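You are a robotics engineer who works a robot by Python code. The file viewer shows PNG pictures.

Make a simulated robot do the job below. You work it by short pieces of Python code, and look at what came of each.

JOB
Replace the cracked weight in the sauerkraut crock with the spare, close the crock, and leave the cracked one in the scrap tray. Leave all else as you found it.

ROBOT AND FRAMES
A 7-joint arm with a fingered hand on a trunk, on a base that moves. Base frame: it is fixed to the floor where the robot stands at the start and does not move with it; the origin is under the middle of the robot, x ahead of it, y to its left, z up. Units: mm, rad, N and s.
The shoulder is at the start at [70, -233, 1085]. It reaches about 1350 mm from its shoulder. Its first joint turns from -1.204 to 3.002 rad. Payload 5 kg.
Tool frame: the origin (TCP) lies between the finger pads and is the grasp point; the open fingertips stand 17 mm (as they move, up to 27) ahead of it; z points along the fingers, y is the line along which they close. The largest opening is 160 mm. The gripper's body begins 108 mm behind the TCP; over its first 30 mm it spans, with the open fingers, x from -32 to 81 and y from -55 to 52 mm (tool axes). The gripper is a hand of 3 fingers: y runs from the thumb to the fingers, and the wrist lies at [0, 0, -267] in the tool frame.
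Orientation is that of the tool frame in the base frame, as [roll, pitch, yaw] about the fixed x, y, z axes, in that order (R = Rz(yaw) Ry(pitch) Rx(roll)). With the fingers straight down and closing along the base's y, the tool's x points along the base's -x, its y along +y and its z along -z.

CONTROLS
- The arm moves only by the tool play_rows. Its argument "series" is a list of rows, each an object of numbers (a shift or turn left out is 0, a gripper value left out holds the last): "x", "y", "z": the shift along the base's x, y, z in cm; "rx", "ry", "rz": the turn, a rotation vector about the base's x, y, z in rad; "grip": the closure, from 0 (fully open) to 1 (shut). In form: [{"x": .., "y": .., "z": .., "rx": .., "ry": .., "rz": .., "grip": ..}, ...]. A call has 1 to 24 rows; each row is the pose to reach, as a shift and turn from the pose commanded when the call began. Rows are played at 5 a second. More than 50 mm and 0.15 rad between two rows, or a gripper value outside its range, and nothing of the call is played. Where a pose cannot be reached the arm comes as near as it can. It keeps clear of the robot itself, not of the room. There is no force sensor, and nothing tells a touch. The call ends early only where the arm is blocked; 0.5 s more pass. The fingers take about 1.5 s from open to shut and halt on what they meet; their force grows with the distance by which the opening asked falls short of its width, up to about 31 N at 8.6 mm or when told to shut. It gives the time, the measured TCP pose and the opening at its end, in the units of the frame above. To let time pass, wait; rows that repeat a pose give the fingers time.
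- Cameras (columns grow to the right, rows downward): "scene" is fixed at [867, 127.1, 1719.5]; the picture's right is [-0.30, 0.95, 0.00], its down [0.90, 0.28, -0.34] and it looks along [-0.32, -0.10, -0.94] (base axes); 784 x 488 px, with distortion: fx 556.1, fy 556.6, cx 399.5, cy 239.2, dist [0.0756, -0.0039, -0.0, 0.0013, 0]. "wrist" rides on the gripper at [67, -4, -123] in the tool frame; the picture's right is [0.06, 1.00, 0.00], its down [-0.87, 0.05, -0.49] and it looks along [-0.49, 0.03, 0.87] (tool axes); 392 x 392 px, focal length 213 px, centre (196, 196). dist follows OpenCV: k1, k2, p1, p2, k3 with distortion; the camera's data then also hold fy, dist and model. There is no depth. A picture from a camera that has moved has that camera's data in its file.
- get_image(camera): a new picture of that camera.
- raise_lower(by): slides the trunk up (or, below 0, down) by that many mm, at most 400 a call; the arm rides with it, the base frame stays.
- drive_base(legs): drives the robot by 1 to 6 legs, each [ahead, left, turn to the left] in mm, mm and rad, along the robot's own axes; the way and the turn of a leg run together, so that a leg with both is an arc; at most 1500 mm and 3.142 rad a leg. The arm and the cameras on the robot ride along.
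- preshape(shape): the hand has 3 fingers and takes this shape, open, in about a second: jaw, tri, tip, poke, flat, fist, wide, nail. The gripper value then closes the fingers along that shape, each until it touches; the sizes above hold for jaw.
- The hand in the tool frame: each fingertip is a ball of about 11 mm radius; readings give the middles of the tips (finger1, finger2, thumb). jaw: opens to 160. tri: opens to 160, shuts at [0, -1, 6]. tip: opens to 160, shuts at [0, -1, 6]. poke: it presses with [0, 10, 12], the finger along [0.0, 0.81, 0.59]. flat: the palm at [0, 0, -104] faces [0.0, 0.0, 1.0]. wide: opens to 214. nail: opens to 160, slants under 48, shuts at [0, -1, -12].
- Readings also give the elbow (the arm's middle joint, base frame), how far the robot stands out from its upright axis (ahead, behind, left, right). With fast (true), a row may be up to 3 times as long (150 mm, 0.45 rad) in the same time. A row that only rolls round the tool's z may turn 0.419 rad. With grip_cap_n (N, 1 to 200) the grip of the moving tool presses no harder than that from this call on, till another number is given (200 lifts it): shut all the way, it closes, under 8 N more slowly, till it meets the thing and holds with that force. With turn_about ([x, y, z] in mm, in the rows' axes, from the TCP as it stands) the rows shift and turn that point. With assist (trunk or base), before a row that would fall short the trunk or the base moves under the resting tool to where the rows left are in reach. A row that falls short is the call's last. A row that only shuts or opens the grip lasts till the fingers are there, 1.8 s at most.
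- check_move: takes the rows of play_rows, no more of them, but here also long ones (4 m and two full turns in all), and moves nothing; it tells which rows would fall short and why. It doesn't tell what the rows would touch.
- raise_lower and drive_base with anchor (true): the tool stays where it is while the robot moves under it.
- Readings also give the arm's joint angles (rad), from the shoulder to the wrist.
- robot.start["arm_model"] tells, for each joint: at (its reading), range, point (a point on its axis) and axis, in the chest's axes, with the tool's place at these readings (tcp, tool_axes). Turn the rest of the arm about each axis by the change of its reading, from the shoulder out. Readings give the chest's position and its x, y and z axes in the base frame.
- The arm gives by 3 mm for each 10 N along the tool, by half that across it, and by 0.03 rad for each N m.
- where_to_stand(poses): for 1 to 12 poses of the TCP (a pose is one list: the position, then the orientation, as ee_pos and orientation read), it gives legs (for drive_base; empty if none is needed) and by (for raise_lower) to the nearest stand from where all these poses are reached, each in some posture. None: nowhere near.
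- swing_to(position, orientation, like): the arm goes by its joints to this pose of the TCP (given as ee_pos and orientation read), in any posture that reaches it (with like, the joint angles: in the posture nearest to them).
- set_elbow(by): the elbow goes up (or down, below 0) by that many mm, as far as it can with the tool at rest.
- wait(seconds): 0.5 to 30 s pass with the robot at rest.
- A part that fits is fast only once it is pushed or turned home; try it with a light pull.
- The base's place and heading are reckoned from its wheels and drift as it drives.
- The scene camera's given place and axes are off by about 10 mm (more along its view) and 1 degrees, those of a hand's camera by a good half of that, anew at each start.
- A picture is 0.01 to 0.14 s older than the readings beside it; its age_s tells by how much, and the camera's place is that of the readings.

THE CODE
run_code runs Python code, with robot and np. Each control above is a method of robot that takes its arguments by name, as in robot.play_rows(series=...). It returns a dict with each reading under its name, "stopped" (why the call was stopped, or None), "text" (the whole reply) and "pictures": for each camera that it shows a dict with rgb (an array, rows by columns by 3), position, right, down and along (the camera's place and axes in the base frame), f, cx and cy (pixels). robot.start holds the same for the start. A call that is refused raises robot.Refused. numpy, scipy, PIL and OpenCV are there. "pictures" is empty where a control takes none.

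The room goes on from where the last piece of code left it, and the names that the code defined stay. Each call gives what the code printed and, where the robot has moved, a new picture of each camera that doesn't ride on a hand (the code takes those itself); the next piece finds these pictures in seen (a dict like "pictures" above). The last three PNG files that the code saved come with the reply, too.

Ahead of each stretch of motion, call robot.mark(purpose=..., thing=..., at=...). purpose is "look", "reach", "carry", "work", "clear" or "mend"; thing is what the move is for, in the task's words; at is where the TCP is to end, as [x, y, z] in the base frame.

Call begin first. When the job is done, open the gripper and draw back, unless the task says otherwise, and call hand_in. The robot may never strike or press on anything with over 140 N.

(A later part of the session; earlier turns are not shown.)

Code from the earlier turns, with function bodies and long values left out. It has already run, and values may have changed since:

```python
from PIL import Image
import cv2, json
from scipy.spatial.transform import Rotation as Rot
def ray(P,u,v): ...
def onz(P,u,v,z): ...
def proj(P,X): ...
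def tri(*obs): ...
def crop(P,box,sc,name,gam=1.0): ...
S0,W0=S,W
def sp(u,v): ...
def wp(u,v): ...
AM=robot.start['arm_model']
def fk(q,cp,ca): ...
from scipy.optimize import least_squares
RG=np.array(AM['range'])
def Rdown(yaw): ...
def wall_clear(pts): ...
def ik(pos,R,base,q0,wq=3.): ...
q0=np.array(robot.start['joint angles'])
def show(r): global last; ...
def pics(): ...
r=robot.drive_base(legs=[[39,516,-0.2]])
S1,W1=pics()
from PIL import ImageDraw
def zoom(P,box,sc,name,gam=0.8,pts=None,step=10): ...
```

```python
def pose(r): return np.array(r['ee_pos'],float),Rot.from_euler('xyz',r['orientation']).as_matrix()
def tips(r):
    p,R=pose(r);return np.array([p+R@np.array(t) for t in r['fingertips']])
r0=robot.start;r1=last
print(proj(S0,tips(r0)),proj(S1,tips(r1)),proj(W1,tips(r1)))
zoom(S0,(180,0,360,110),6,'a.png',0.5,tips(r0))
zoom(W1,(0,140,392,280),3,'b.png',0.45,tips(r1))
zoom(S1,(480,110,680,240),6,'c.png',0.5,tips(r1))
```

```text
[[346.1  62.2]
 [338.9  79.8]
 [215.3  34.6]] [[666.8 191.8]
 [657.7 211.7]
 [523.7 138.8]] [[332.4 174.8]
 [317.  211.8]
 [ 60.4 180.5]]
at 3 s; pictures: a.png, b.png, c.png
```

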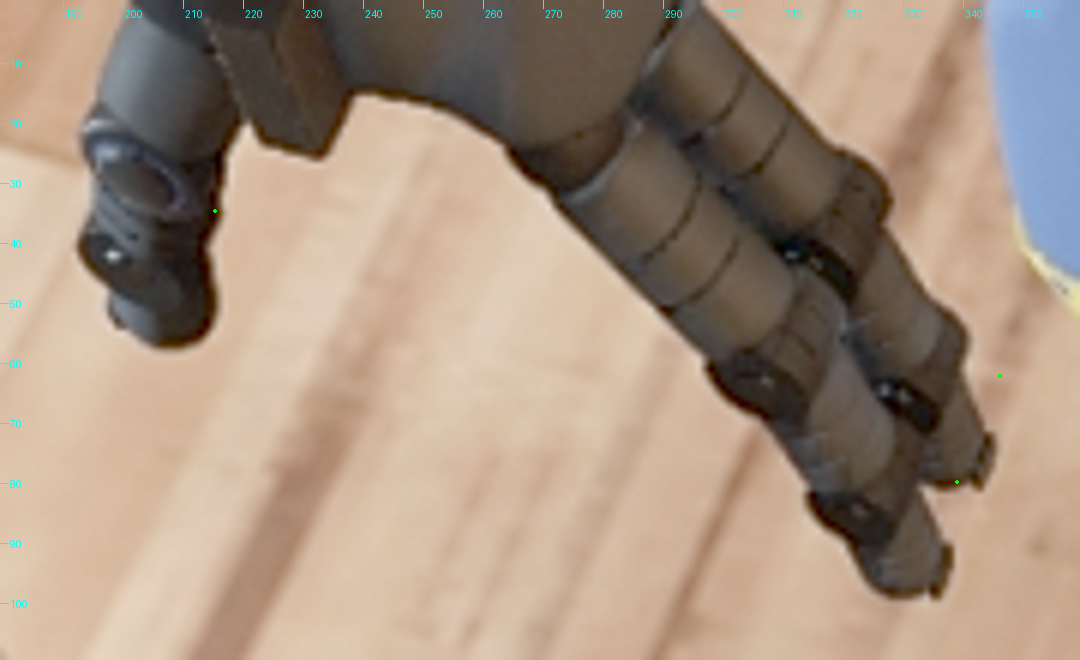

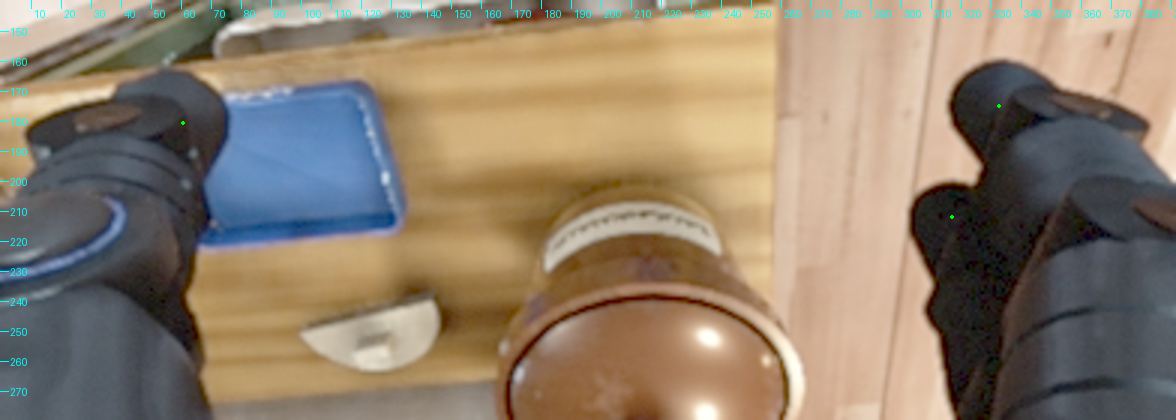

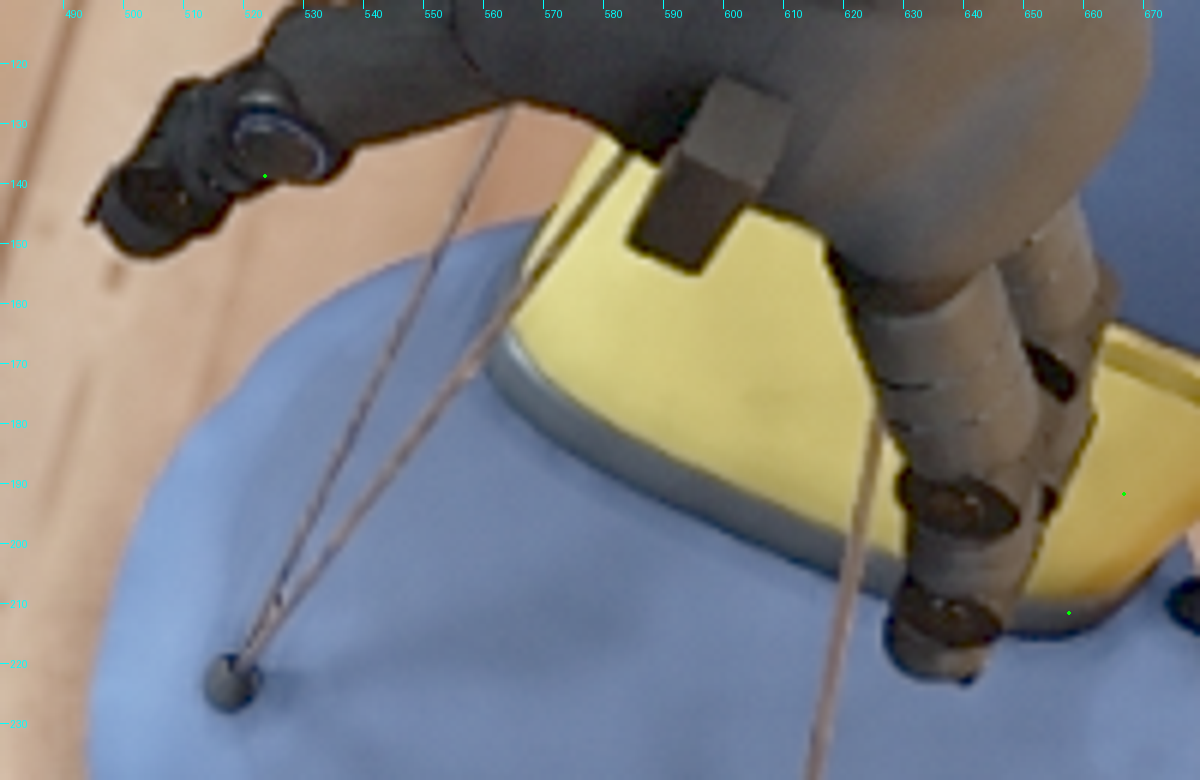

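```python
IM={'S0':(S0,r0,0),'W0':(W0,r0,0),'S1':(S1,r1,1),'W1':(W1,r1,1)}
def fp(P,X):
    X=np.atleast_2d(X)-P['position'];z=X@P['along'];x=X@P['right']/z;y=X@P['down']/z
    if 'dist' in P:
        k1,k2,p1,p2,k3=P['dist'];r2=x*x+y*y;k=1+k1*r2+k2*r2*r2
        x,y=x*k+2*p1*x*y+p2*(r2+2*x*x),y*k+p1*(r2+2*y*y)+2*p2*x*y
    return np.stack([P['cx']+P['f']*x,P['cy']+P.get('fy',P['f'])*y],1)
def drift(c):
    return Rot.from_euler('z',c[14]).as_matrix(),np.array([c[12],c[13],0])
def corr(P,r,c,stage=1):
    Q=dict(P)
    if 'dist' in P:
        R=Rot.from_rotvec(c[3:6]).as_matrix();Q['position']=P['position']+c[:3]
    else:
        p,T=pose(r);R=Rot.from_rotvec(T@c[9:12]).as_matrix();Q['position']=P['position']+T@c[6:9]
        if stage==0:
            D,t=drift(c);R=D@R;Q['position']=D@Q['position']+t
    for k in('right','down','along'):Q[k]=R@P[k]
    return Q
TIP=[('S0',2,206.5,48.5,1.),('S0',0,337.3,73,1.),('S0',1,329.7,91,1.),('S1',2,504.5,144,1.),('S1',1,634.7,215,1.),('W1',2,58,179.5,2.),('W1',0,334.5,176,2.),('W1',1,319,215,2.)]
OBS={'tNR':[('S0',252.3,209.8,.7),('W0',161.7,160,1.)],'tFR':[('S0',172.3,387.3,.7),('W0',160.5,269.5,.7)],'tNL':[('S1',582.5,308.7,.7),('W1',258.3,141.3,.7)],
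'spR':[('S0',302.6,366.3,.5),('W0',232,254.5,.7),('W1',99.5,251,.7)],'spL':[('S0',379.5,376.5,.5),('W0',281,251,.7),('W1',143.5,239.8,1.)],
'hd':[('S0',337.8,386,.5),('W0',257.3,264.8,.7),('W1',123.7,257.3,.7)],'knob':[('S1',509.7,388.1,.5),('W1',217,297.7,.7)]}
X0={'tNR':[568,-250,765],'tFR':[900,-250,765],'tNL':[568,370,765],'spR':[805,-54,782],'spL':[781,74,782],'hd':[820,16,805],'knob':[766,250,981]}
SAMEZ=[('tNR','tFR'),('tNR','tNL'),('spR','spL')]
CIRC={} # name: ([cx,cy,z,r],[(img,pts,sigma)])
def BA(verbose=True):
    global CAL,PT,CI
    names=list(OBS);cn=list(CIRC)
    def f(x):
        c=x[:15];X={n:x[15+3*i:18+3*i] for i,n in enumerate(names)}
        C={k:corr(P,r,c,s) for k,(P,r,s) in IM.items()}
        res=[c[:3]/np.array([10,10,15]),c[3:6]/.015,c[6:9]/4,c[9:12]/.009,c[12:14]/6,[c[14]/.005]]
        for im,i,u,v,s in TIP:
            t=tips(IM[im][1])[i]
            if IM[im][2]==0: D,tt=drift(c);t=D@t+tt
            res.append((fp(C[im],t)[0]-[u,v])/s)
        for n in names:
            for im,u,v,s in OBS[n]: res.append((fp(C[im],X[n])[0]-[u,v])/s)
        for a,b in SAMEZ: res.append([(X[a][2]-X[b][2])/1.])
        for j,n in enumerate(cn):
            g=x[15+3*len(names)+4*j:][:4]
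            th=np.linspace(0,2*np.pi,721);cp=np.c_[g[0]+g[3]*np.cos(th),g[1]+g[3]*np.sin(th),0*th+g[2]]
            for im,pts,s in CIRC[n][1]:
                q=fp(C[im],cp);o=[]
                for p in pts:
                    k=np.argmin(((q[:-1]-p)**2).sum(1));t=q[k+1]-q[k];t/=np.linalg.norm(t);d=np.array(p)-q[k];o.append((t[0]*d[1]-t[1]*d[0])/s)
                res.append(o)
        return np.concatenate(res)
    x0=np.r_[np.zeros(15),np.concatenate([X0[n] for n in names]+[CIRC[n][0] for n in cn])]
    sc=np.ones(len(x0));sc[[3,4,5,9,10,11,14]]=.002
    s=least_squares(f,x0,x_scale=sc,loss='soft_l1',f_scale=2)
    sd=np.sqrt(np.diag(np.linalg.inv(s.jac.T@s.jac)))
    CAL=s.x[:15];PT={n:s.x[15+3*i:18+3*i] for i,n in enumerate(names)};CI={n:s.x[15+3*len(names)+4*j:][:4] for j,n in enumerate(cn)}
    print('cal',np.round(CAL,3).tolist(),'rms',np.sqrt((s.fun**2).mean()),'max',np.abs(s.fun).max(),np.abs(s.fun).argmax())
    for i,n in enumerate(names):print(n,PT[n],sd[15+3*i:18+3*i])
    for j,n in enumerate(cn):print(n,CI[n],sd[15+3*len(names)+4*j:][:4])
def cam(k): P,r,s=IM[k];return corr(P,r,CAL,s)
def z5(x,y):return (420+x/5-.5,300+y/5-.5)
def z7(x,y):return (150+x/7-.5,190+y/7-.5)
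CIRC['gap']=([766,250,930,86],[('S1',[z5(*p) for p in [(96,450),(400,138),(749,500),(440,812),(200,213),(640,250),(660,722),(200,712)]],.7),('W1',[z7(*p) for p in [(134,575),(470,343),(786,560),(250,404),(690,410),(700,725),(220,728)]],.7)])
CIRC['rim']=([766,250,930,96],[('S1',[z5(*p) for p in [(62,450),(400,106),(780,500),(440,851)]],.7),('W1',[z7(*p) for p in [(106,570),(470,311),(829,545),(450,826)]],.7)])
BA()
th=np.linspace(0,2*np.pi,60)
def circ(g):return np.c_[g[0]+g[3]*np.cos(th),g[1]+g[3]*np.sin(th),0*th+g[2]]
zoom(cam('W1'),(150,190,290,320),7,'a.png',pts=np.r_[circ(CI['gap']),circ(CI['rim']),[PT['knob']]])
zoom(cam('S1'),(420,300,600,488),5,'b.png',pts=np.r_[circ(CI['gap']),circ(CI['rim']),[PT['knob']]])
```

```text
cal [-0.778, 15.487, 10.903, -0.0, 0.009, -0.013, -1.94, 1.026, 1.783, 0.006, 0.01, -0.003, 1.698, 7.813, 0.003] rms 0.6022087559428181 max 1.8896165654285255 34
tNR [ 551.4 -235.4  773.6] [3.6 4.  4.9]
tFR [ 885.4 -240.   773.8] [4.2 4.8 4.9]
tNL [560.8 383.2 773.8] [2.3 2.2 4.9]
spR [795.4 -43.6 792. ] [3.1 3.  4.2]
spL [774.4  83.2 792. ] [2.9 2.3 4.2]
hd [809.6  24.5 810.2] [3.  2.7 4.2]
knob [758.4 259.8 986.5] [2.  1.5 2.6]
gap [758.7 259.8 937.8  88.1] [2.1 1.4 2.7 0.7]
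rim [758.2 260.3 938.4  97.4] [2.1 1.5 2.9 0.8]
at 3 s; pictures: a.png, b.png
```

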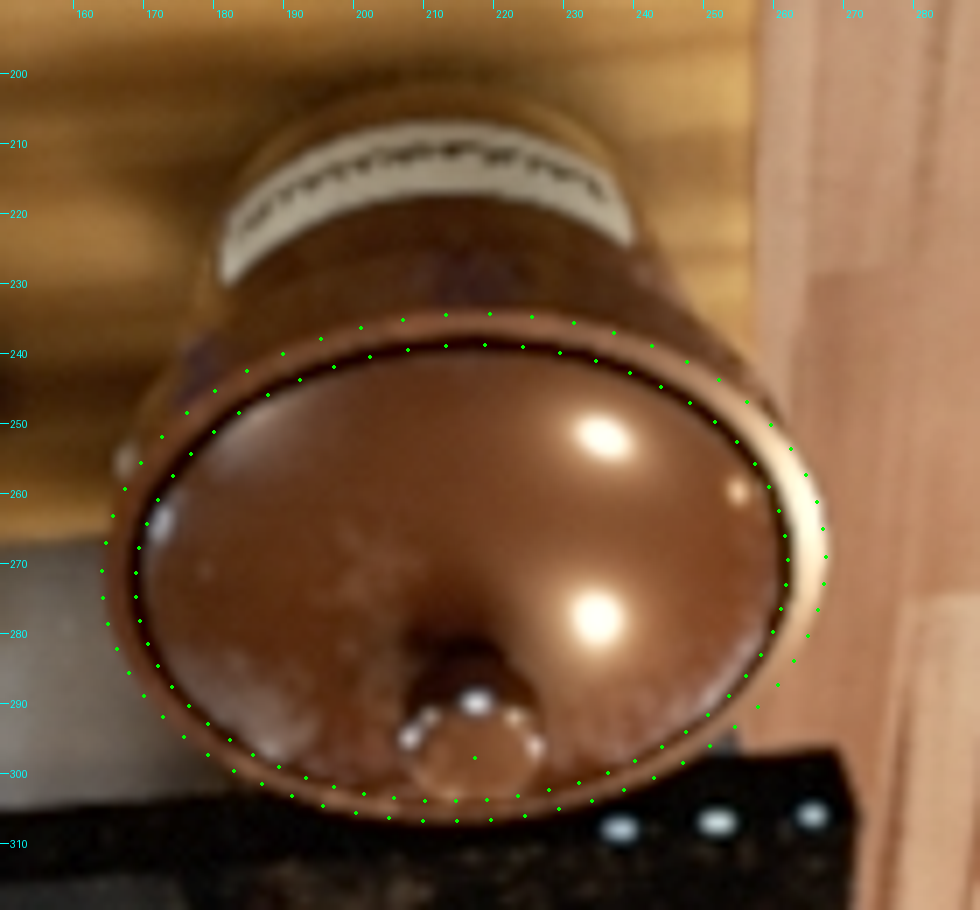

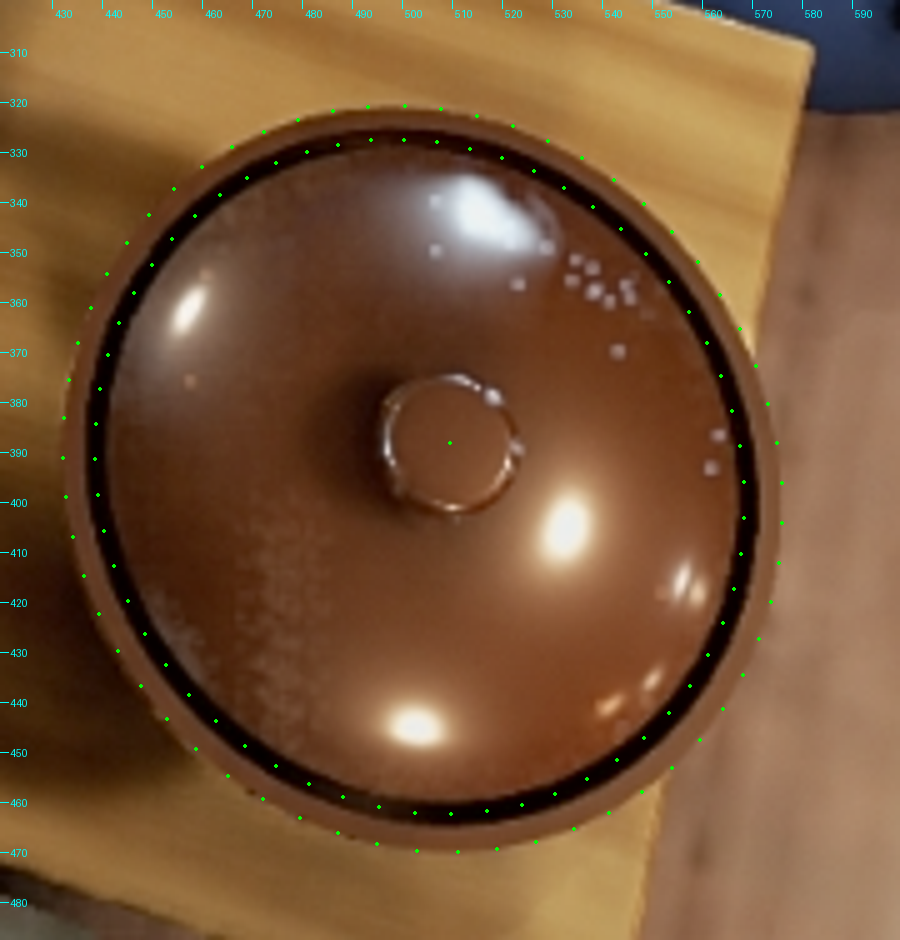

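```python
def plan(P,z,xr,yr,sc,name,gam=.8,marks=[],step=50):
    xs=np.arange(xr[0],xr[1],1/sc);ys=np.arange(yr[0],yr[1],1/sc)
    Y,X=np.meshgrid(ys,xs);q=fp(P,np.c_[X.ravel(),Y.ravel(),0*X.ravel()+z]).astype(np.float32)
    im=cv2.remap(P['rgb'],q[:,0].reshape(X.shape),q[:,1].reshape(X.shape),cv2.INTER_CUBIC)
    im=Image.fromarray(((im/255.)**gam*255).astype(np.uint8));d=ImageDraw.Draw(im)
    for x in range((int(xr[0])//step+1)*step,int(xr[1]),step):d.line([0,(x-xr[0])*sc,10,(x-xr[0])*sc],fill='cyan');d.text((12,(x-xr[0])*sc-5),str(x),fill='cyan')
    for y in range((int(yr[0])//step+1)*step,int(yr[1]),step):d.line([(y-yr[0])*sc,0,(y-yr[0])*sc,10],fill='cyan');d.text(((y-yr[0])*sc+2,10),str(y),fill='cyan')
    for x,y,r in marks:d.ellipse([(y-r-yr[0])*sc,(x-r-xr[0])*sc,(y+r-yr[0])*sc,(x+r-xr[0])*sc],outline='lime')
    im.save(name)
plan(cam('S1'),774,(500,960),(-330,420),1.8,'a.png',marks=[(790,-143,86),(758,260,97)])
for n,a,b in [('c1',(655,472),(575,443)),('c2',(834,522),(772,458)),('c3',(795,655),(730,575)),('c4',(607,596),(560,558)),('sw',(147,752),(362,768))]:
    print(n,*tri((cam('S0'),)+sp(*a)[1:],(cam('W0'),)+wp(*b)[1:]))
for z in (860,900,940):
    print(z,'counter W1',onz(cam('W1'),*wp(200,778)[1:],z),onz(cam('W1'),*wp(675,745)[1:],z),'W0',onz(cam('W0'),*wp(362,768)[1:],z),onz(cam('W0'),*wp(760,790)[1:],z),'S',onz(cam('S1'),73,376,z),onz(cam('S1'),410,485,z))
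plan(cam('W1'),900,(800,1500),(-200,600),1.2,'b.png',.6)
```

```text
c1 [567.7 -82.  793.3] [1.2, 1.2]
c2 [567.7  87.3 801.2] [1.0, 1.0]
c3 [691.7  87.  804.2] [1.2, 1.2]
c4 [687.8 -81.2 798.9] [0.1, 0.1]
sw [ 899.9 -290.8  903.6] [31.5, 31.5]
860 counter W1 [ 941.6 -125.7  860. ] [954.3 391.1 860. ] W0 [ 937.7 -272.   860. ] [944.1 170.4 860. ] S [ 908.1 -351.5  860. ] [910.2 173.2 860. ]
900 counter W1 [884.8 -81.9 900. ] [896.1 377.5 900. ] W0 [ 876.6 -260.4  900. ] [882.3 133.  900. ] S [ 906.2 -328.8  900. ] [908.2 171.8 900. ]
940 counter W1 [828.  -38.2 940. ] [837.9 363.8 940. ] W0 [ 815.5 -248.8  940. ] [820.5  95.6 940. ] S [ 904.3 -306.1  940. ] [906.2 170.4 940. ]
at 3 s; pictures: a.png, b.png
```

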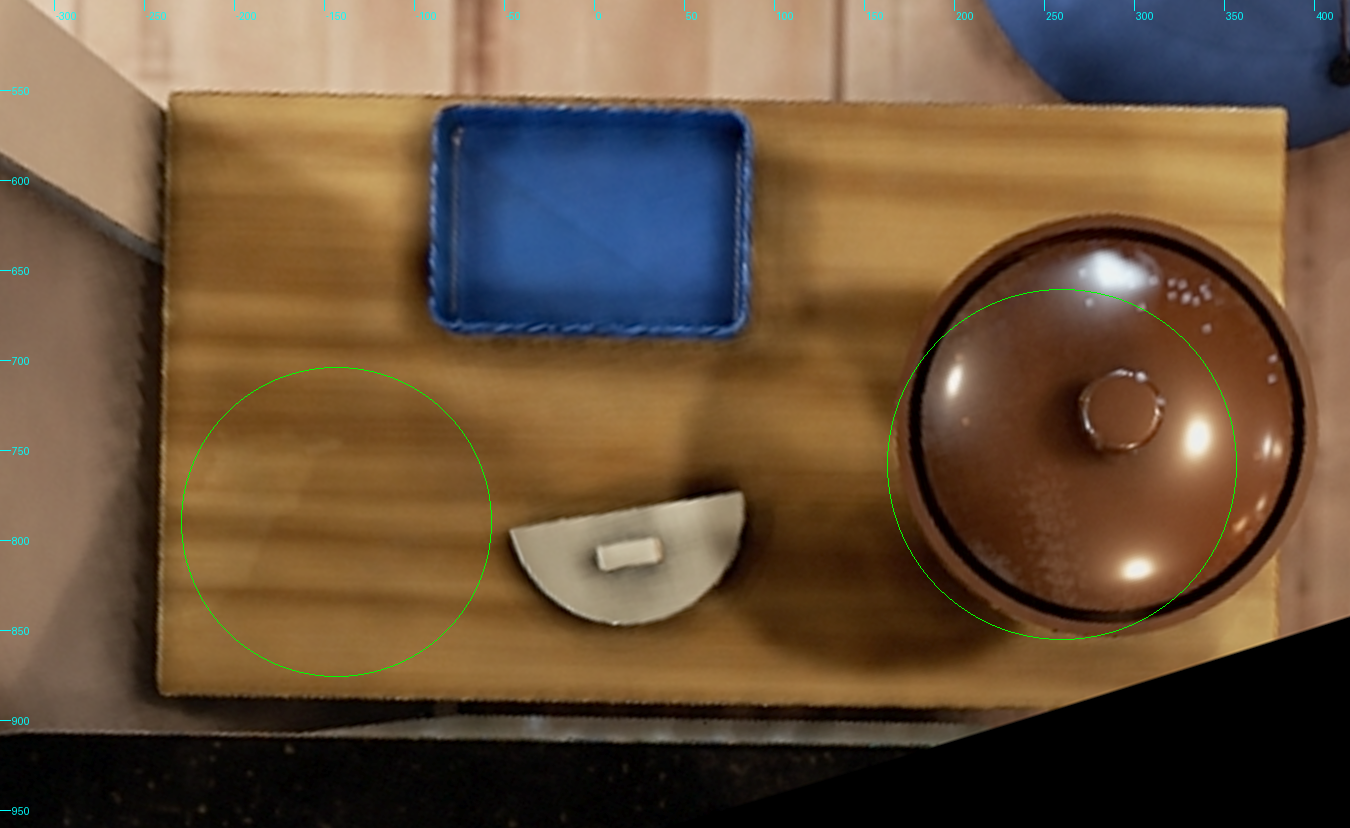

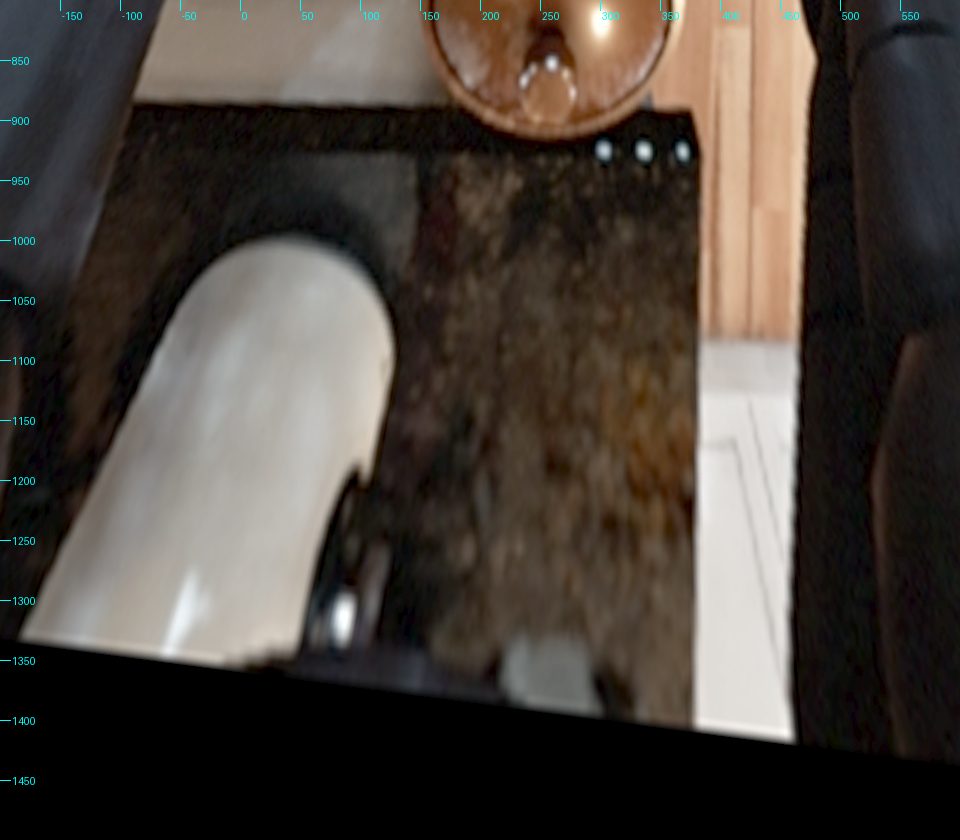

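```python
from scipy.interpolate import PchipInterpolator
from scipy.spatial.transform import Slerp
def yawof(r):
    R=pose(r)[1];return np.degrees(np.arctan2(-R[0,1],R[1,1]))
def mkrows(wps,v=40,w=0.13,start=None,g0=None,smooth=True):
    # wps: (pos, R or yaw or None, grip or None); rounded path through them
    p0,R0=start if start is not None else CMD
    P=[p0];Rs=[R0];G=[GR if g0 is None else g0]
    for p,R,g in wps:
        P.append(np.array(p,float));Rs.append(Rs[-1] if R is None else (Rdown(R) if np.isscalar(R) else R));G.append(G[-1] if g is None else g)
    P=np.array(P);RR=Rot.from_matrix(np.array(Rs))
    seg=[max(np.linalg.norm(P[i+1]-P[i])/v,(RR[i+1]*RR[i].inv()).magnitude()/w,.2) for i in range(len(P)-1)]
    T=np.r_[0,np.cumsum(seg)];fP=PchipInterpolator(T,P) if smooth else (lambda t:np.array([np.interp(t,T,P[:,k]) for k in range(3)]).T);fR=Slerp(T,RR)
    n=max(int(np.ceil(T[-1]))+1,2)
    while True:
        wt=np.ones(n);wt[0]=.55;wt[-1]=.45
        t=np.minimum(np.cumsum(wt)/wt.sum()*T[-1],T[-1]);pp=fP(t);rr=fR(t)
        st=np.linalg.norm(np.diff(np.r_[[p0],pp],axis=0),axis=1)
        if st.max()<min(49,v*1.3): break
        n+=1
    rows=[]
    for i in range(n):
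        d=(pp[i]-p0)/10;rv=(rr[i]*RR[0].inv()).as_rotvec()
        rows.append(dict(x=d[0],y=d[1],z=d[2],rx=rv[0],ry=rv[1],rz=rv[2],grip=float(np.interp(t[i],T,G))))
    rows=[{k:round(float(x),4) for k,x in r.items()} for r in rows]
    return rows,(P[-1],Rs[-1]),G[-1],pp
def go(wps,v=40,w=0.13,dry=False,smooth=True,**kw):
    global CMD,GR
    rows,end,g,pp=mkrows(wps,v,w,smooth=smooth)
    c=robot.check_move(series=rows[:24])['text']
    if dry or not c.startswith('every row'):
        print(len(rows),c);print(pp);return None
    assert len(rows)<=24,len(rows)
    r=robot.play_rows(series=rows,**kw);CMD=end;GR=g
    if r['stopped']: CMD=pose(r);print(r['text'])
    show(r);return r
def snap(n):
    s,w=pics();IM['S'+n]=(s,last,1);IM['W'+n]=(w,last,1)
CMD=pose(last);GR=0.
robot.mark(purpose='reach',thing='crock lid',at=[758,260,1035])
go([((690,260,1075),None,.45),((758,260,1035),-12,.55)])
snap('2')
zoom(cam('W2'),(0,0,392,392),2.6,'a.png',.7,pts=np.r_[circ(CI['gap']),[PT['knob']],tips(last)],step=20)
zoom(cam('W2'),(130,110,270,240),7,'b.png',.6,pts=np.r_[[PT['knob']],tips(last)])
```

```text
stopped None
time_s 5.9
ee_pos [757.2, 263.5, 1036.9]
orientation [-3.14, -0.002, 2.932]
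width 71.3
fingertips [[14.9, 45.7, 5.9], [-15.9, 46.2, 6.2], [0.2, -47.9, 5.2]]
joint angles [2.445, 0.447, -2.152, 1.861, -1.218, 0.693, 1.312]
elbow [410.9, -3.5, 1468.8]
robot x, y, heading [90.0, 520.5, -0.2]
chest position [93.3, 515.8, 1083.3]
at 6 s; pictures: scene, a.png, b.png
```

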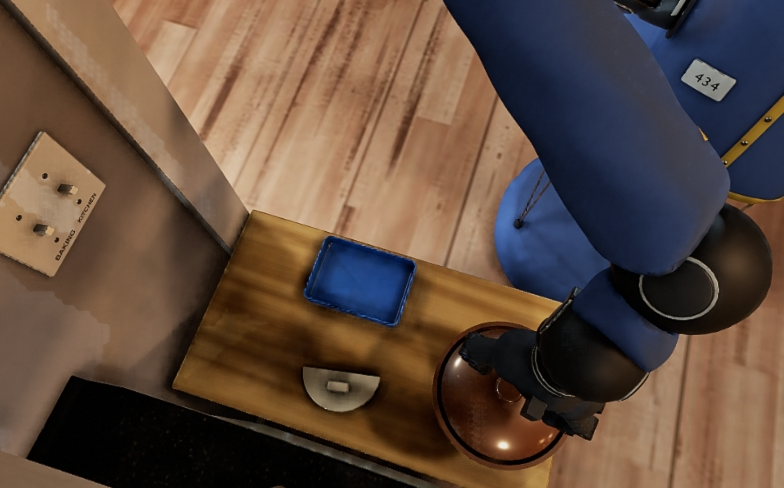

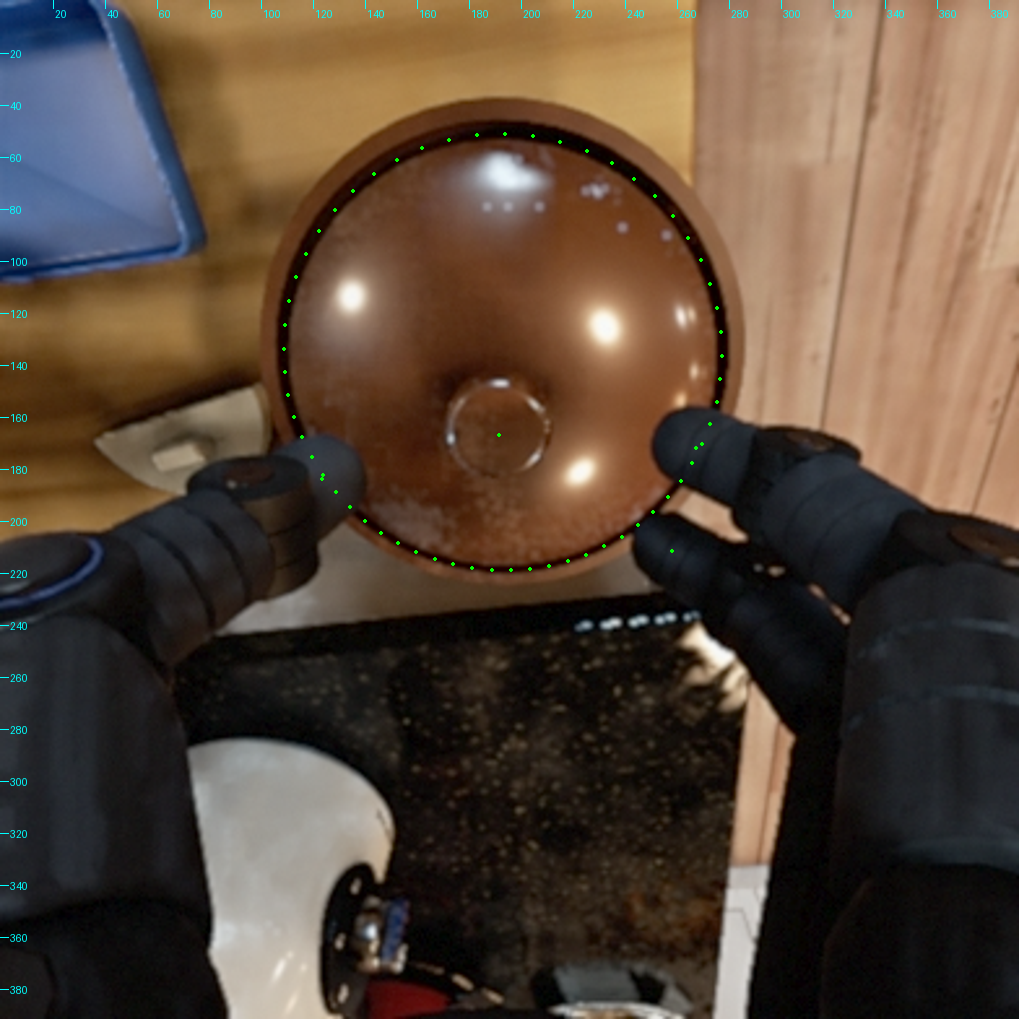

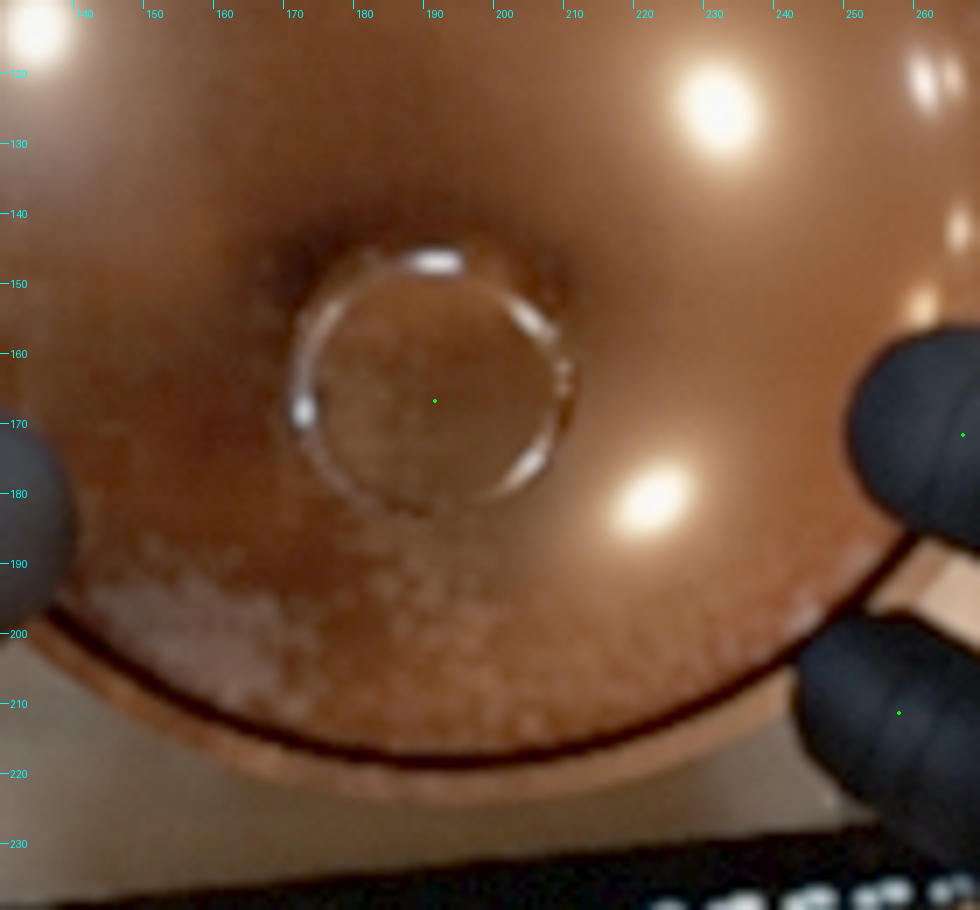

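```python
def zz(x,y,sc=2.6,b=(0,0)):return (b[0]+x/sc-.5,b[1]+y/sc-.5)
OBS['knob'].append(('W2',191.3,165.2,.8))
OBS['hd'].append(('W2',*zz(178,457),1.))
OBS['spR'].append(('W2',*zz(94,441),1.))
CIRC['rim'][1].append(('W2',[zz(*p) for p in [(500,97),(261,340),(745,345),(505,585)]],.8))
CIRC['gap'][1].append(('W2',[zz(*p) for p in [(502,130),(284,345),(722,345),(505,570)]],.8))
TIP+=[('W2',0,266,172,1.5),('W2',1,258,211.5,1.5),('W2',2,123,182.5,1.5)]
BA()
k=PT['knob'];print('knob dia',np.linalg.norm(onz(cam('W2'),170.5,165,k[2]-3)-onz(cam('W2'),212,165,k[2]-3)))
# knob foot from side view
for v in (281,283,285):
    o,d=ray(cam('W1'),216.5,v);t=(k[0]-14-o[0])/d[0];print(v,o+t*d)
zoom(cam('W1'),(195,265,240,310),20,'a.png',.5,pts=np.r_[circ([*k,17]),circ([k[0],k[1],k[2]-30,17])[::3]],step=5)
```

```text
cal [-0.739, 15.997, 9.127, -0.001, 0.01, -0.013, -2.399, 1.315, 1.601, 0.007, 0.012, -0.003, 1.776, 8.732, 0.003] rms 0.5753548010630087 max 1.8118630946217706 40
tNR [ 550.6 -234.7  773.6] [2.4 2.8 3.2]
tFR [ 884.2 -239.2  773.7] [2.4 2.9 3.2]
tNL [560.1 383.1 773.8] [1.6 1.9 3.2]
spR [794.3 -43.1 791.9] [1.6 1.8 2.5]
spL [773.4  83.5 791.9] [1.5 1.5 2.6]
hd [808.5  24.8 810.2] [1.5 1.6 2.6]
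knob [757.5 259.9 986.1] [0.8 0.7 1.8]
gap [757.9 260.  937.9  88. ] [0.8 0.7 1.6 0.4]
rim [757.7 260.3 938.   97.1] [0.8 0.7 1.7 0.5]
knob dia 36.378251265690615
281 [743.5 261.5 963.9]
283 [743.5 261.2 968. ]
285 [743.5 260.8 972.1]
at 6 s; pictures: a.png
```

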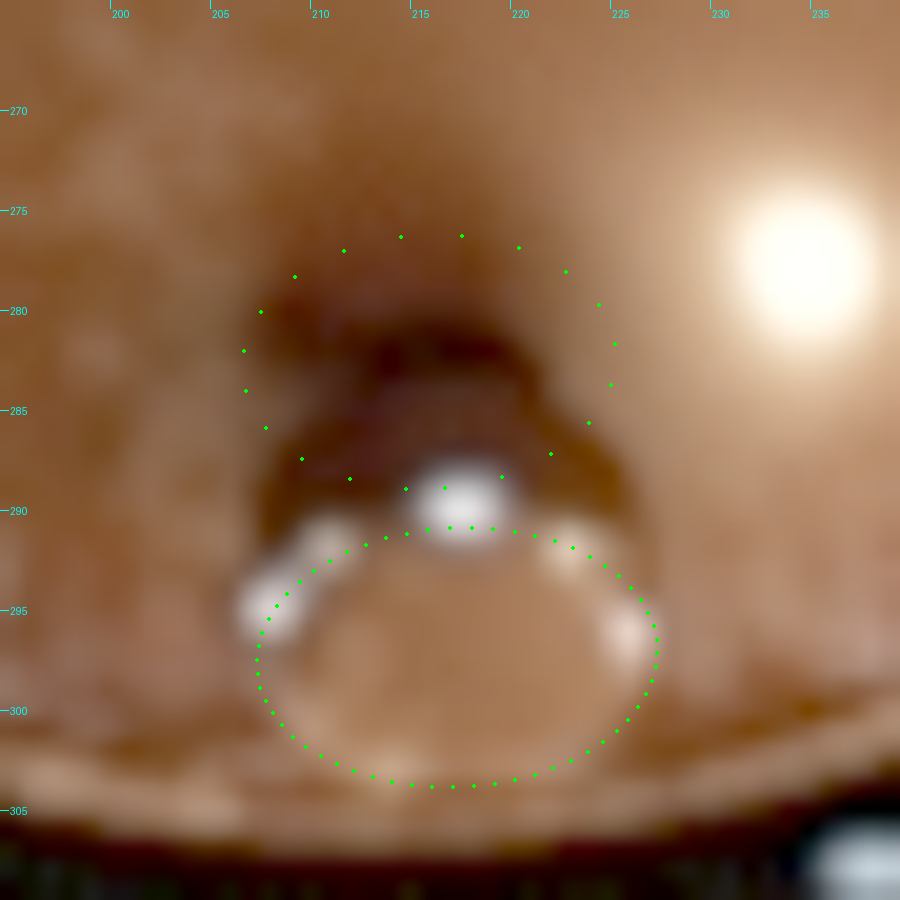

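```python
def sync():
    global CMD
    CMD=(pose(last)[0],CMD[1])
def grip(g,**kw):
    global GR
    r=robot.play_rows(series=[dict(grip=g)],**kw);GR=g;show(r);return r
sync()
robot.mark(purpose='reach',thing='crock lid',at=[757,259,978])
go([((757.3,258.8,978),-12,.62)],v=22)
grip(1.0)
snap('3')
zoom(cam('W3'),(0,0,392,392),2.6,'a.png',.7,pts=np.r_[circ(CI['gap']),[PT['knob']],tips(last)],step=20)
```

```text
stopped None
time_s 7.2
ee_pos [758.1, 259.8, 979.0]
orientation [-3.139, -0.003, 2.931]
width 60.1
fingertips [[15.1, 39.5, 6.0], [-15.1, 39.7, 6.5], [0.6, -41.8, 4.8]]
joint angles [2.377, 0.466, -2.164, 1.908, -1.171, 0.604, 1.356]
elbow [431.4, -17.4, 1440.5]
robot x, y, heading [89.9, 520.5, -0.2]
chest position [93.1, 514.2, 1085.1]
stopped None
time_s 8.7
ee_pos [757.7, 260.7, 979.8]
orientation [3.139, -0.002, 2.933]
width 25.6
fingertips [[14.8, 23.6, 6.5], [-14.7, 22.9, 7.0], [0.4, -28.4, 5.6]]
joint angles [2.377, 0.468, -2.162, 1.908, -1.169, 0.604, 1.356]
elbow [429.9, -17.4, 1440.9]
robot x, y, heading [90.0, 520.5, -0.2]
chest position [92.9, 514.5, 1085.1]
at 9 s; pictures: scene, a.png
```

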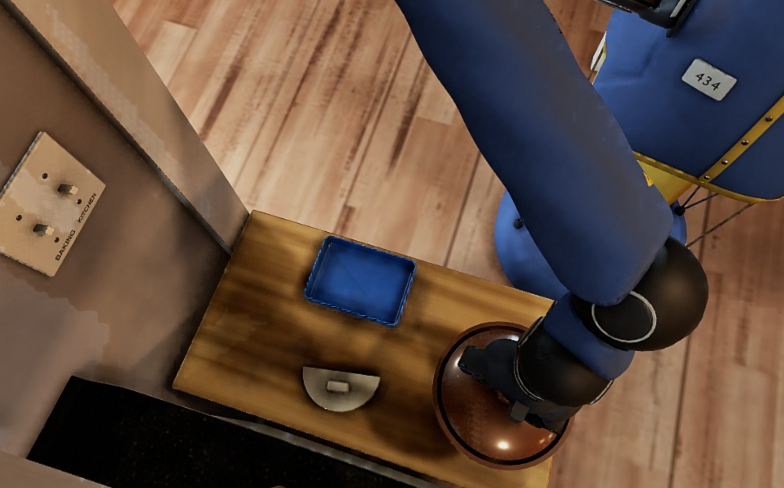

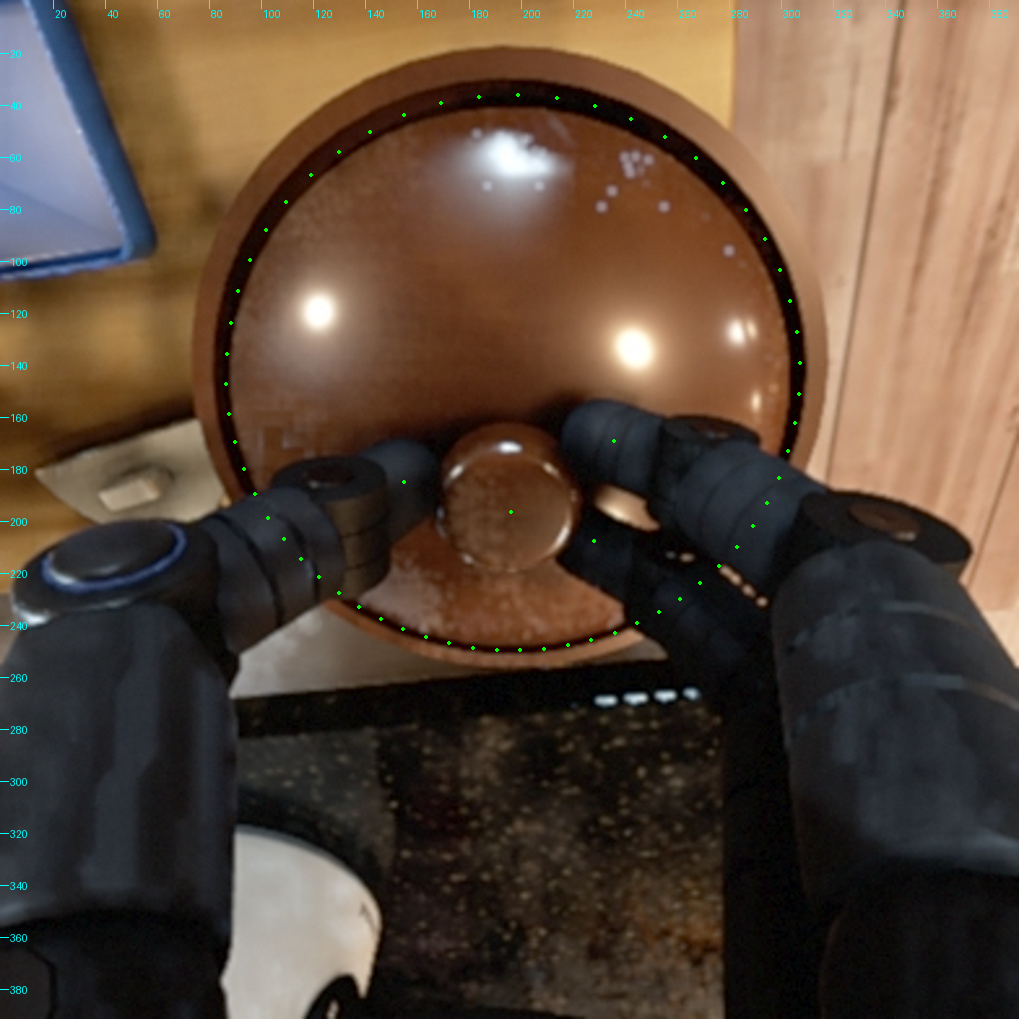

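```python
LIDGRASP=pose(last)
q=np.array(last['joint angles'])
for pos in [(770,100,1040),(775,-100,950),(778,-140,830)]:
    q,p,e=ik(np.array(pos),Rdown(-12),(92,515,-.2,0),q);print(pos,np.round(q,2).tolist(),p[3],p[4],p[5],wall_clear(p))
sync()
robot.mark(purpose='carry',thing='crock lid',at=[778,-140,830])
p=CMD[0]
go([((p[0],p[1],1005),None,None),((p[0]+1,p[1]-6,1035),None,None),((764,180,1048),None,None),((770,50,1035),None,None),((776,-105,945),None,None)],v=32)
snap('4')
zoom(cam('W4'),(0,0,392,392),2.6,'a.png',.7,step=20)
zoom(cam('S4'),(420,300,600,488),5,'b.png',.7)
```

```text
(770, 100, 1040) [2.48, 0.59, -2.34, 1.76, -1.27, 0.68, 0.99] [ 364.2  -66.4 1454.2] [ 728.1  142.1 1379.9] [ 769.9  100.  1306.8] 258.8561456642133
(775, -100, 950) [2.42, 0.72, -2.55, 1.6, -1.22, 0.59, 0.68] [ 344.8 -132.6 1394.3] [ 751.1  -52.9 1294.9] [ 774.9  -99.9 1216.8] 160.00969393631556
(778, -140, 830) [2.27, 0.79, -2.56, 1.57, -1.12, 0.47, 0.67] [ 364.6 -163.8 1328.6] [ 759.  -101.4 1180.7] [ 777.9 -139.9 1096.8] 120.00054179788992
stopped None
time_s 12.2
ee_pos [775.5, -107.2, 942.1]
orientation [-3.14, -0.004, 2.931]
width 25.1
fingertips [[15.0, 22.2, 6.1], [-15.2, 21.6, 6.2], [-0.3, -25.3, 4.4]]
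joint angles [2.402, 0.744, -2.499, 1.592, -1.272, 0.562, 0.661]
elbow [345.1, -142.5, 1380.5]
robot x, y, heading [89.9, 520.5, -0.2]
chest position [94.0, 514.1, 1084.1]
at 12 s; pictures: scene, a.png, b.png
```

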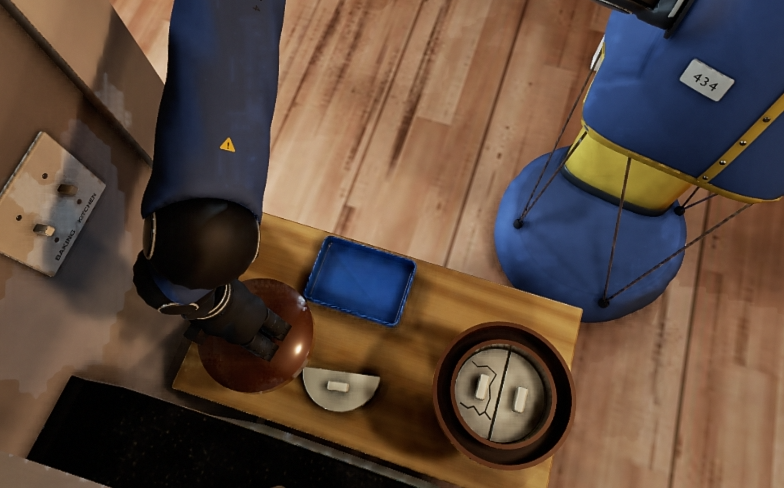

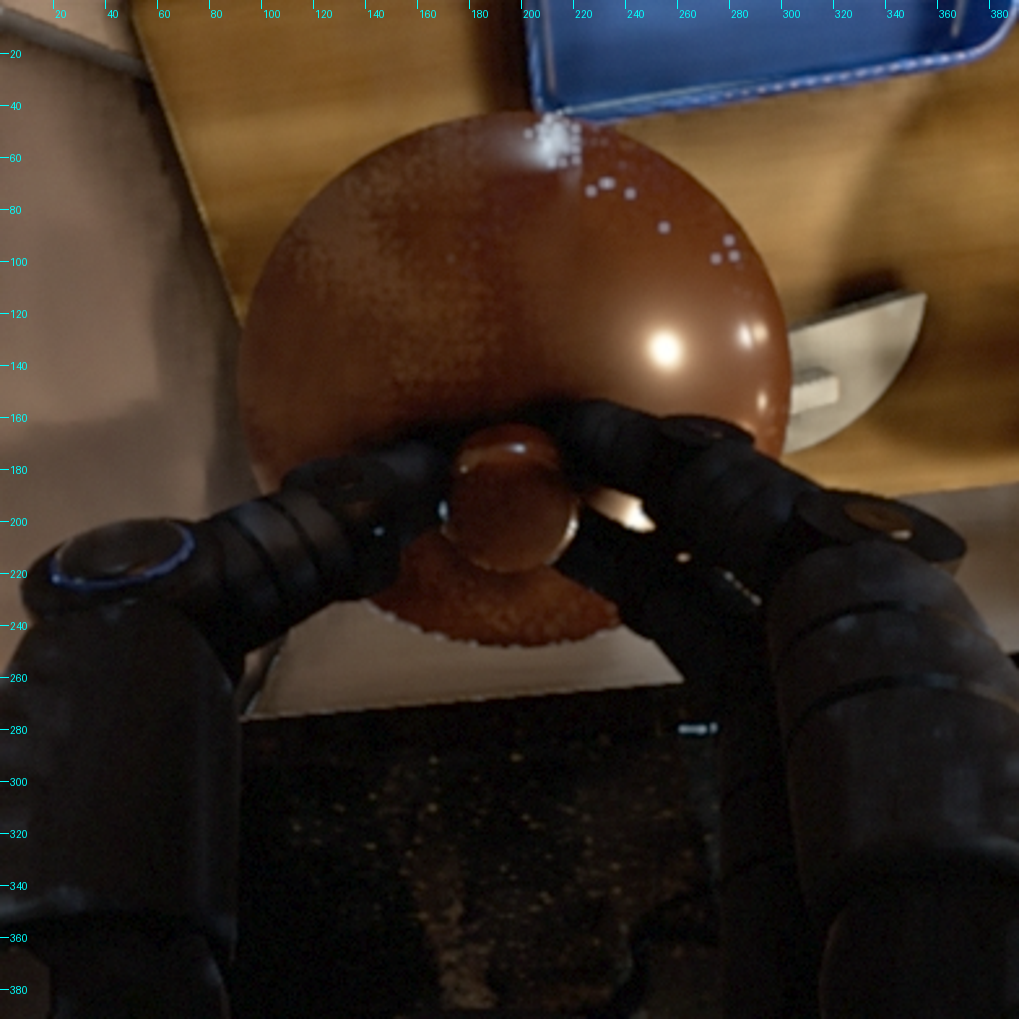

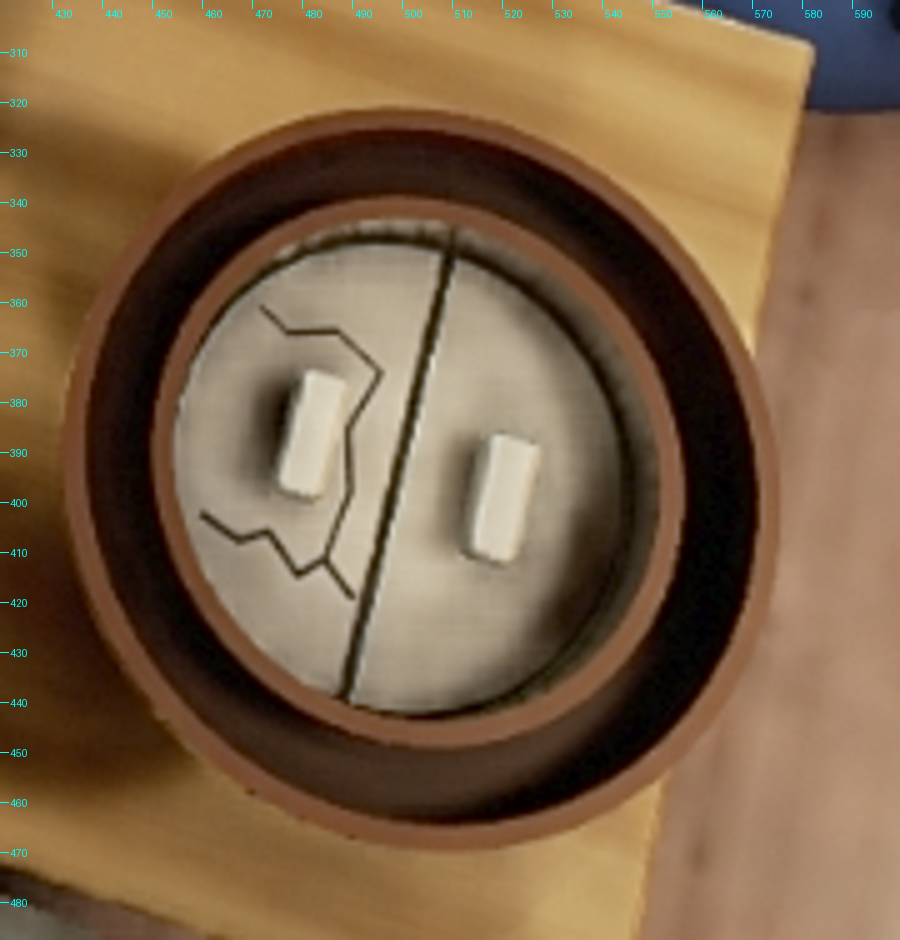

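```python
OBS['spL'].append(('W4',*zz(926,293),1.))
BA()
C=cam('S4');c=CI['rim']
zoom(C,(420,300,600,488),5,'b.png',.35,pts=np.r_[circ([c[0],c[1],938,90.5]),circ([c[0],c[1],910,90.5])])
tp=pose(last)[0];off=np.r_[PT['knob'][:2]-LIDGRASP[0][:2],0];lc=tp+off
zoom(C,(180,260,340,410),6,'a.png',.5,pts=np.r_[circ([lc[0],lc[1],tp[2]-42,85.5]),circ([lc[0],lc[1],tp[2]-72,85.5])])
for n,p in [('sw1',(68,189)),('sw2',(44,229)),('pl1',(42,131)),('pl2',(105,186)),('pl3',(52,276))]:
    o,d=ray(C,*p);print(n,o+d*(-262-o[1])/d[1],o+d*(-240-o[1])/d[1])
W=cam('W4')
print('table edge',onz(W,*zz(130,0),774),onz(W,*zz(240,320),774),'tray',onz(W,*zz(540,115),800))
o,d=ray(W,*zz(245,718));print('wall/counter',o+d*(905-o[0])/d[0])
print(fk(last['joint angles'],last['chest position'],last['chest axes'])[0])
zoom(W,(0,0,392,392),2.6,'c.png',.5,step=20,pts=np.r_[circ([778,-143,774,85.5]),circ([lc[0],lc[1],tp[2]-42,85.5])])
```

```text
cal [0.206, 15.567, 7.967, 0.0, 0.012, -0.014, -2.277, 1.245, 1.57, 0.007, 0.011, -0.003, 1.829, 8.958, 0.004] rms 0.5755615979943933 max 1.7733345039847848 40
tNR [ 550.5 -233.5  774.8] [2.2 2.3 2.8]
tFR [ 883.3 -237.8  774.9] [2.  2.4 2.8]
tNL [560.  383.1 775. ] [1.5 1.8 2.8]
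spR [793.8 -42.3 793.1] [1.3 1.5 1.7]
spL [772.7  84.1 793.1] [1.1 1.2 1.6]
hd [808.   25.5 811.2] [1.3 1.3 2.1]
knob [757.4 259.9 986.4] [0.8 0.7 1.7]
gap [757.7 260.  938.3  87.9] [0.8 0.7 1.4 0.4]
rim [757.6 260.3 938.5  96.9] [0.8 0.7 1.6 0.5]
sw1 [ 721.2 -262.  1185.3] [ 729.1 -240.  1214.8]
sw2 [ 768.5 -262.  1186.3] [ 773.9 -240.  1215.8]
pl1 [ 692.1 -262.  1253.5] [ 701.6 -240.  1279.3]
pl2 [ 692.3 -262.  1135.7] [ 701.8 -240.  1167.9]
pl3 [ 806.  -262.  1140.2] [ 809.3 -240.  1172.1]
table edge [ 617.1 -237.4  774. ] [ 740.2 -240.1  774. ] tray [681.4 -81.8 800. ]
wall/counter [ 905.  -254.2  879.2]
[[ 131.3  362.6 1084.4]
 [ 113.7  276.3 1084.2]
 [ 172.8  147.7 1175.6]
 [ 346.  -142.7 1379.5]
 [ 753.5  -54.5 1292.7]
 [ 775.3 -100.1 1213.2]
 [ 775.3 -100.5 1158.2]
 [ 774.9 -101.7  946.4]]
at 12 s; pictures: b.png, a.png, c.png
```

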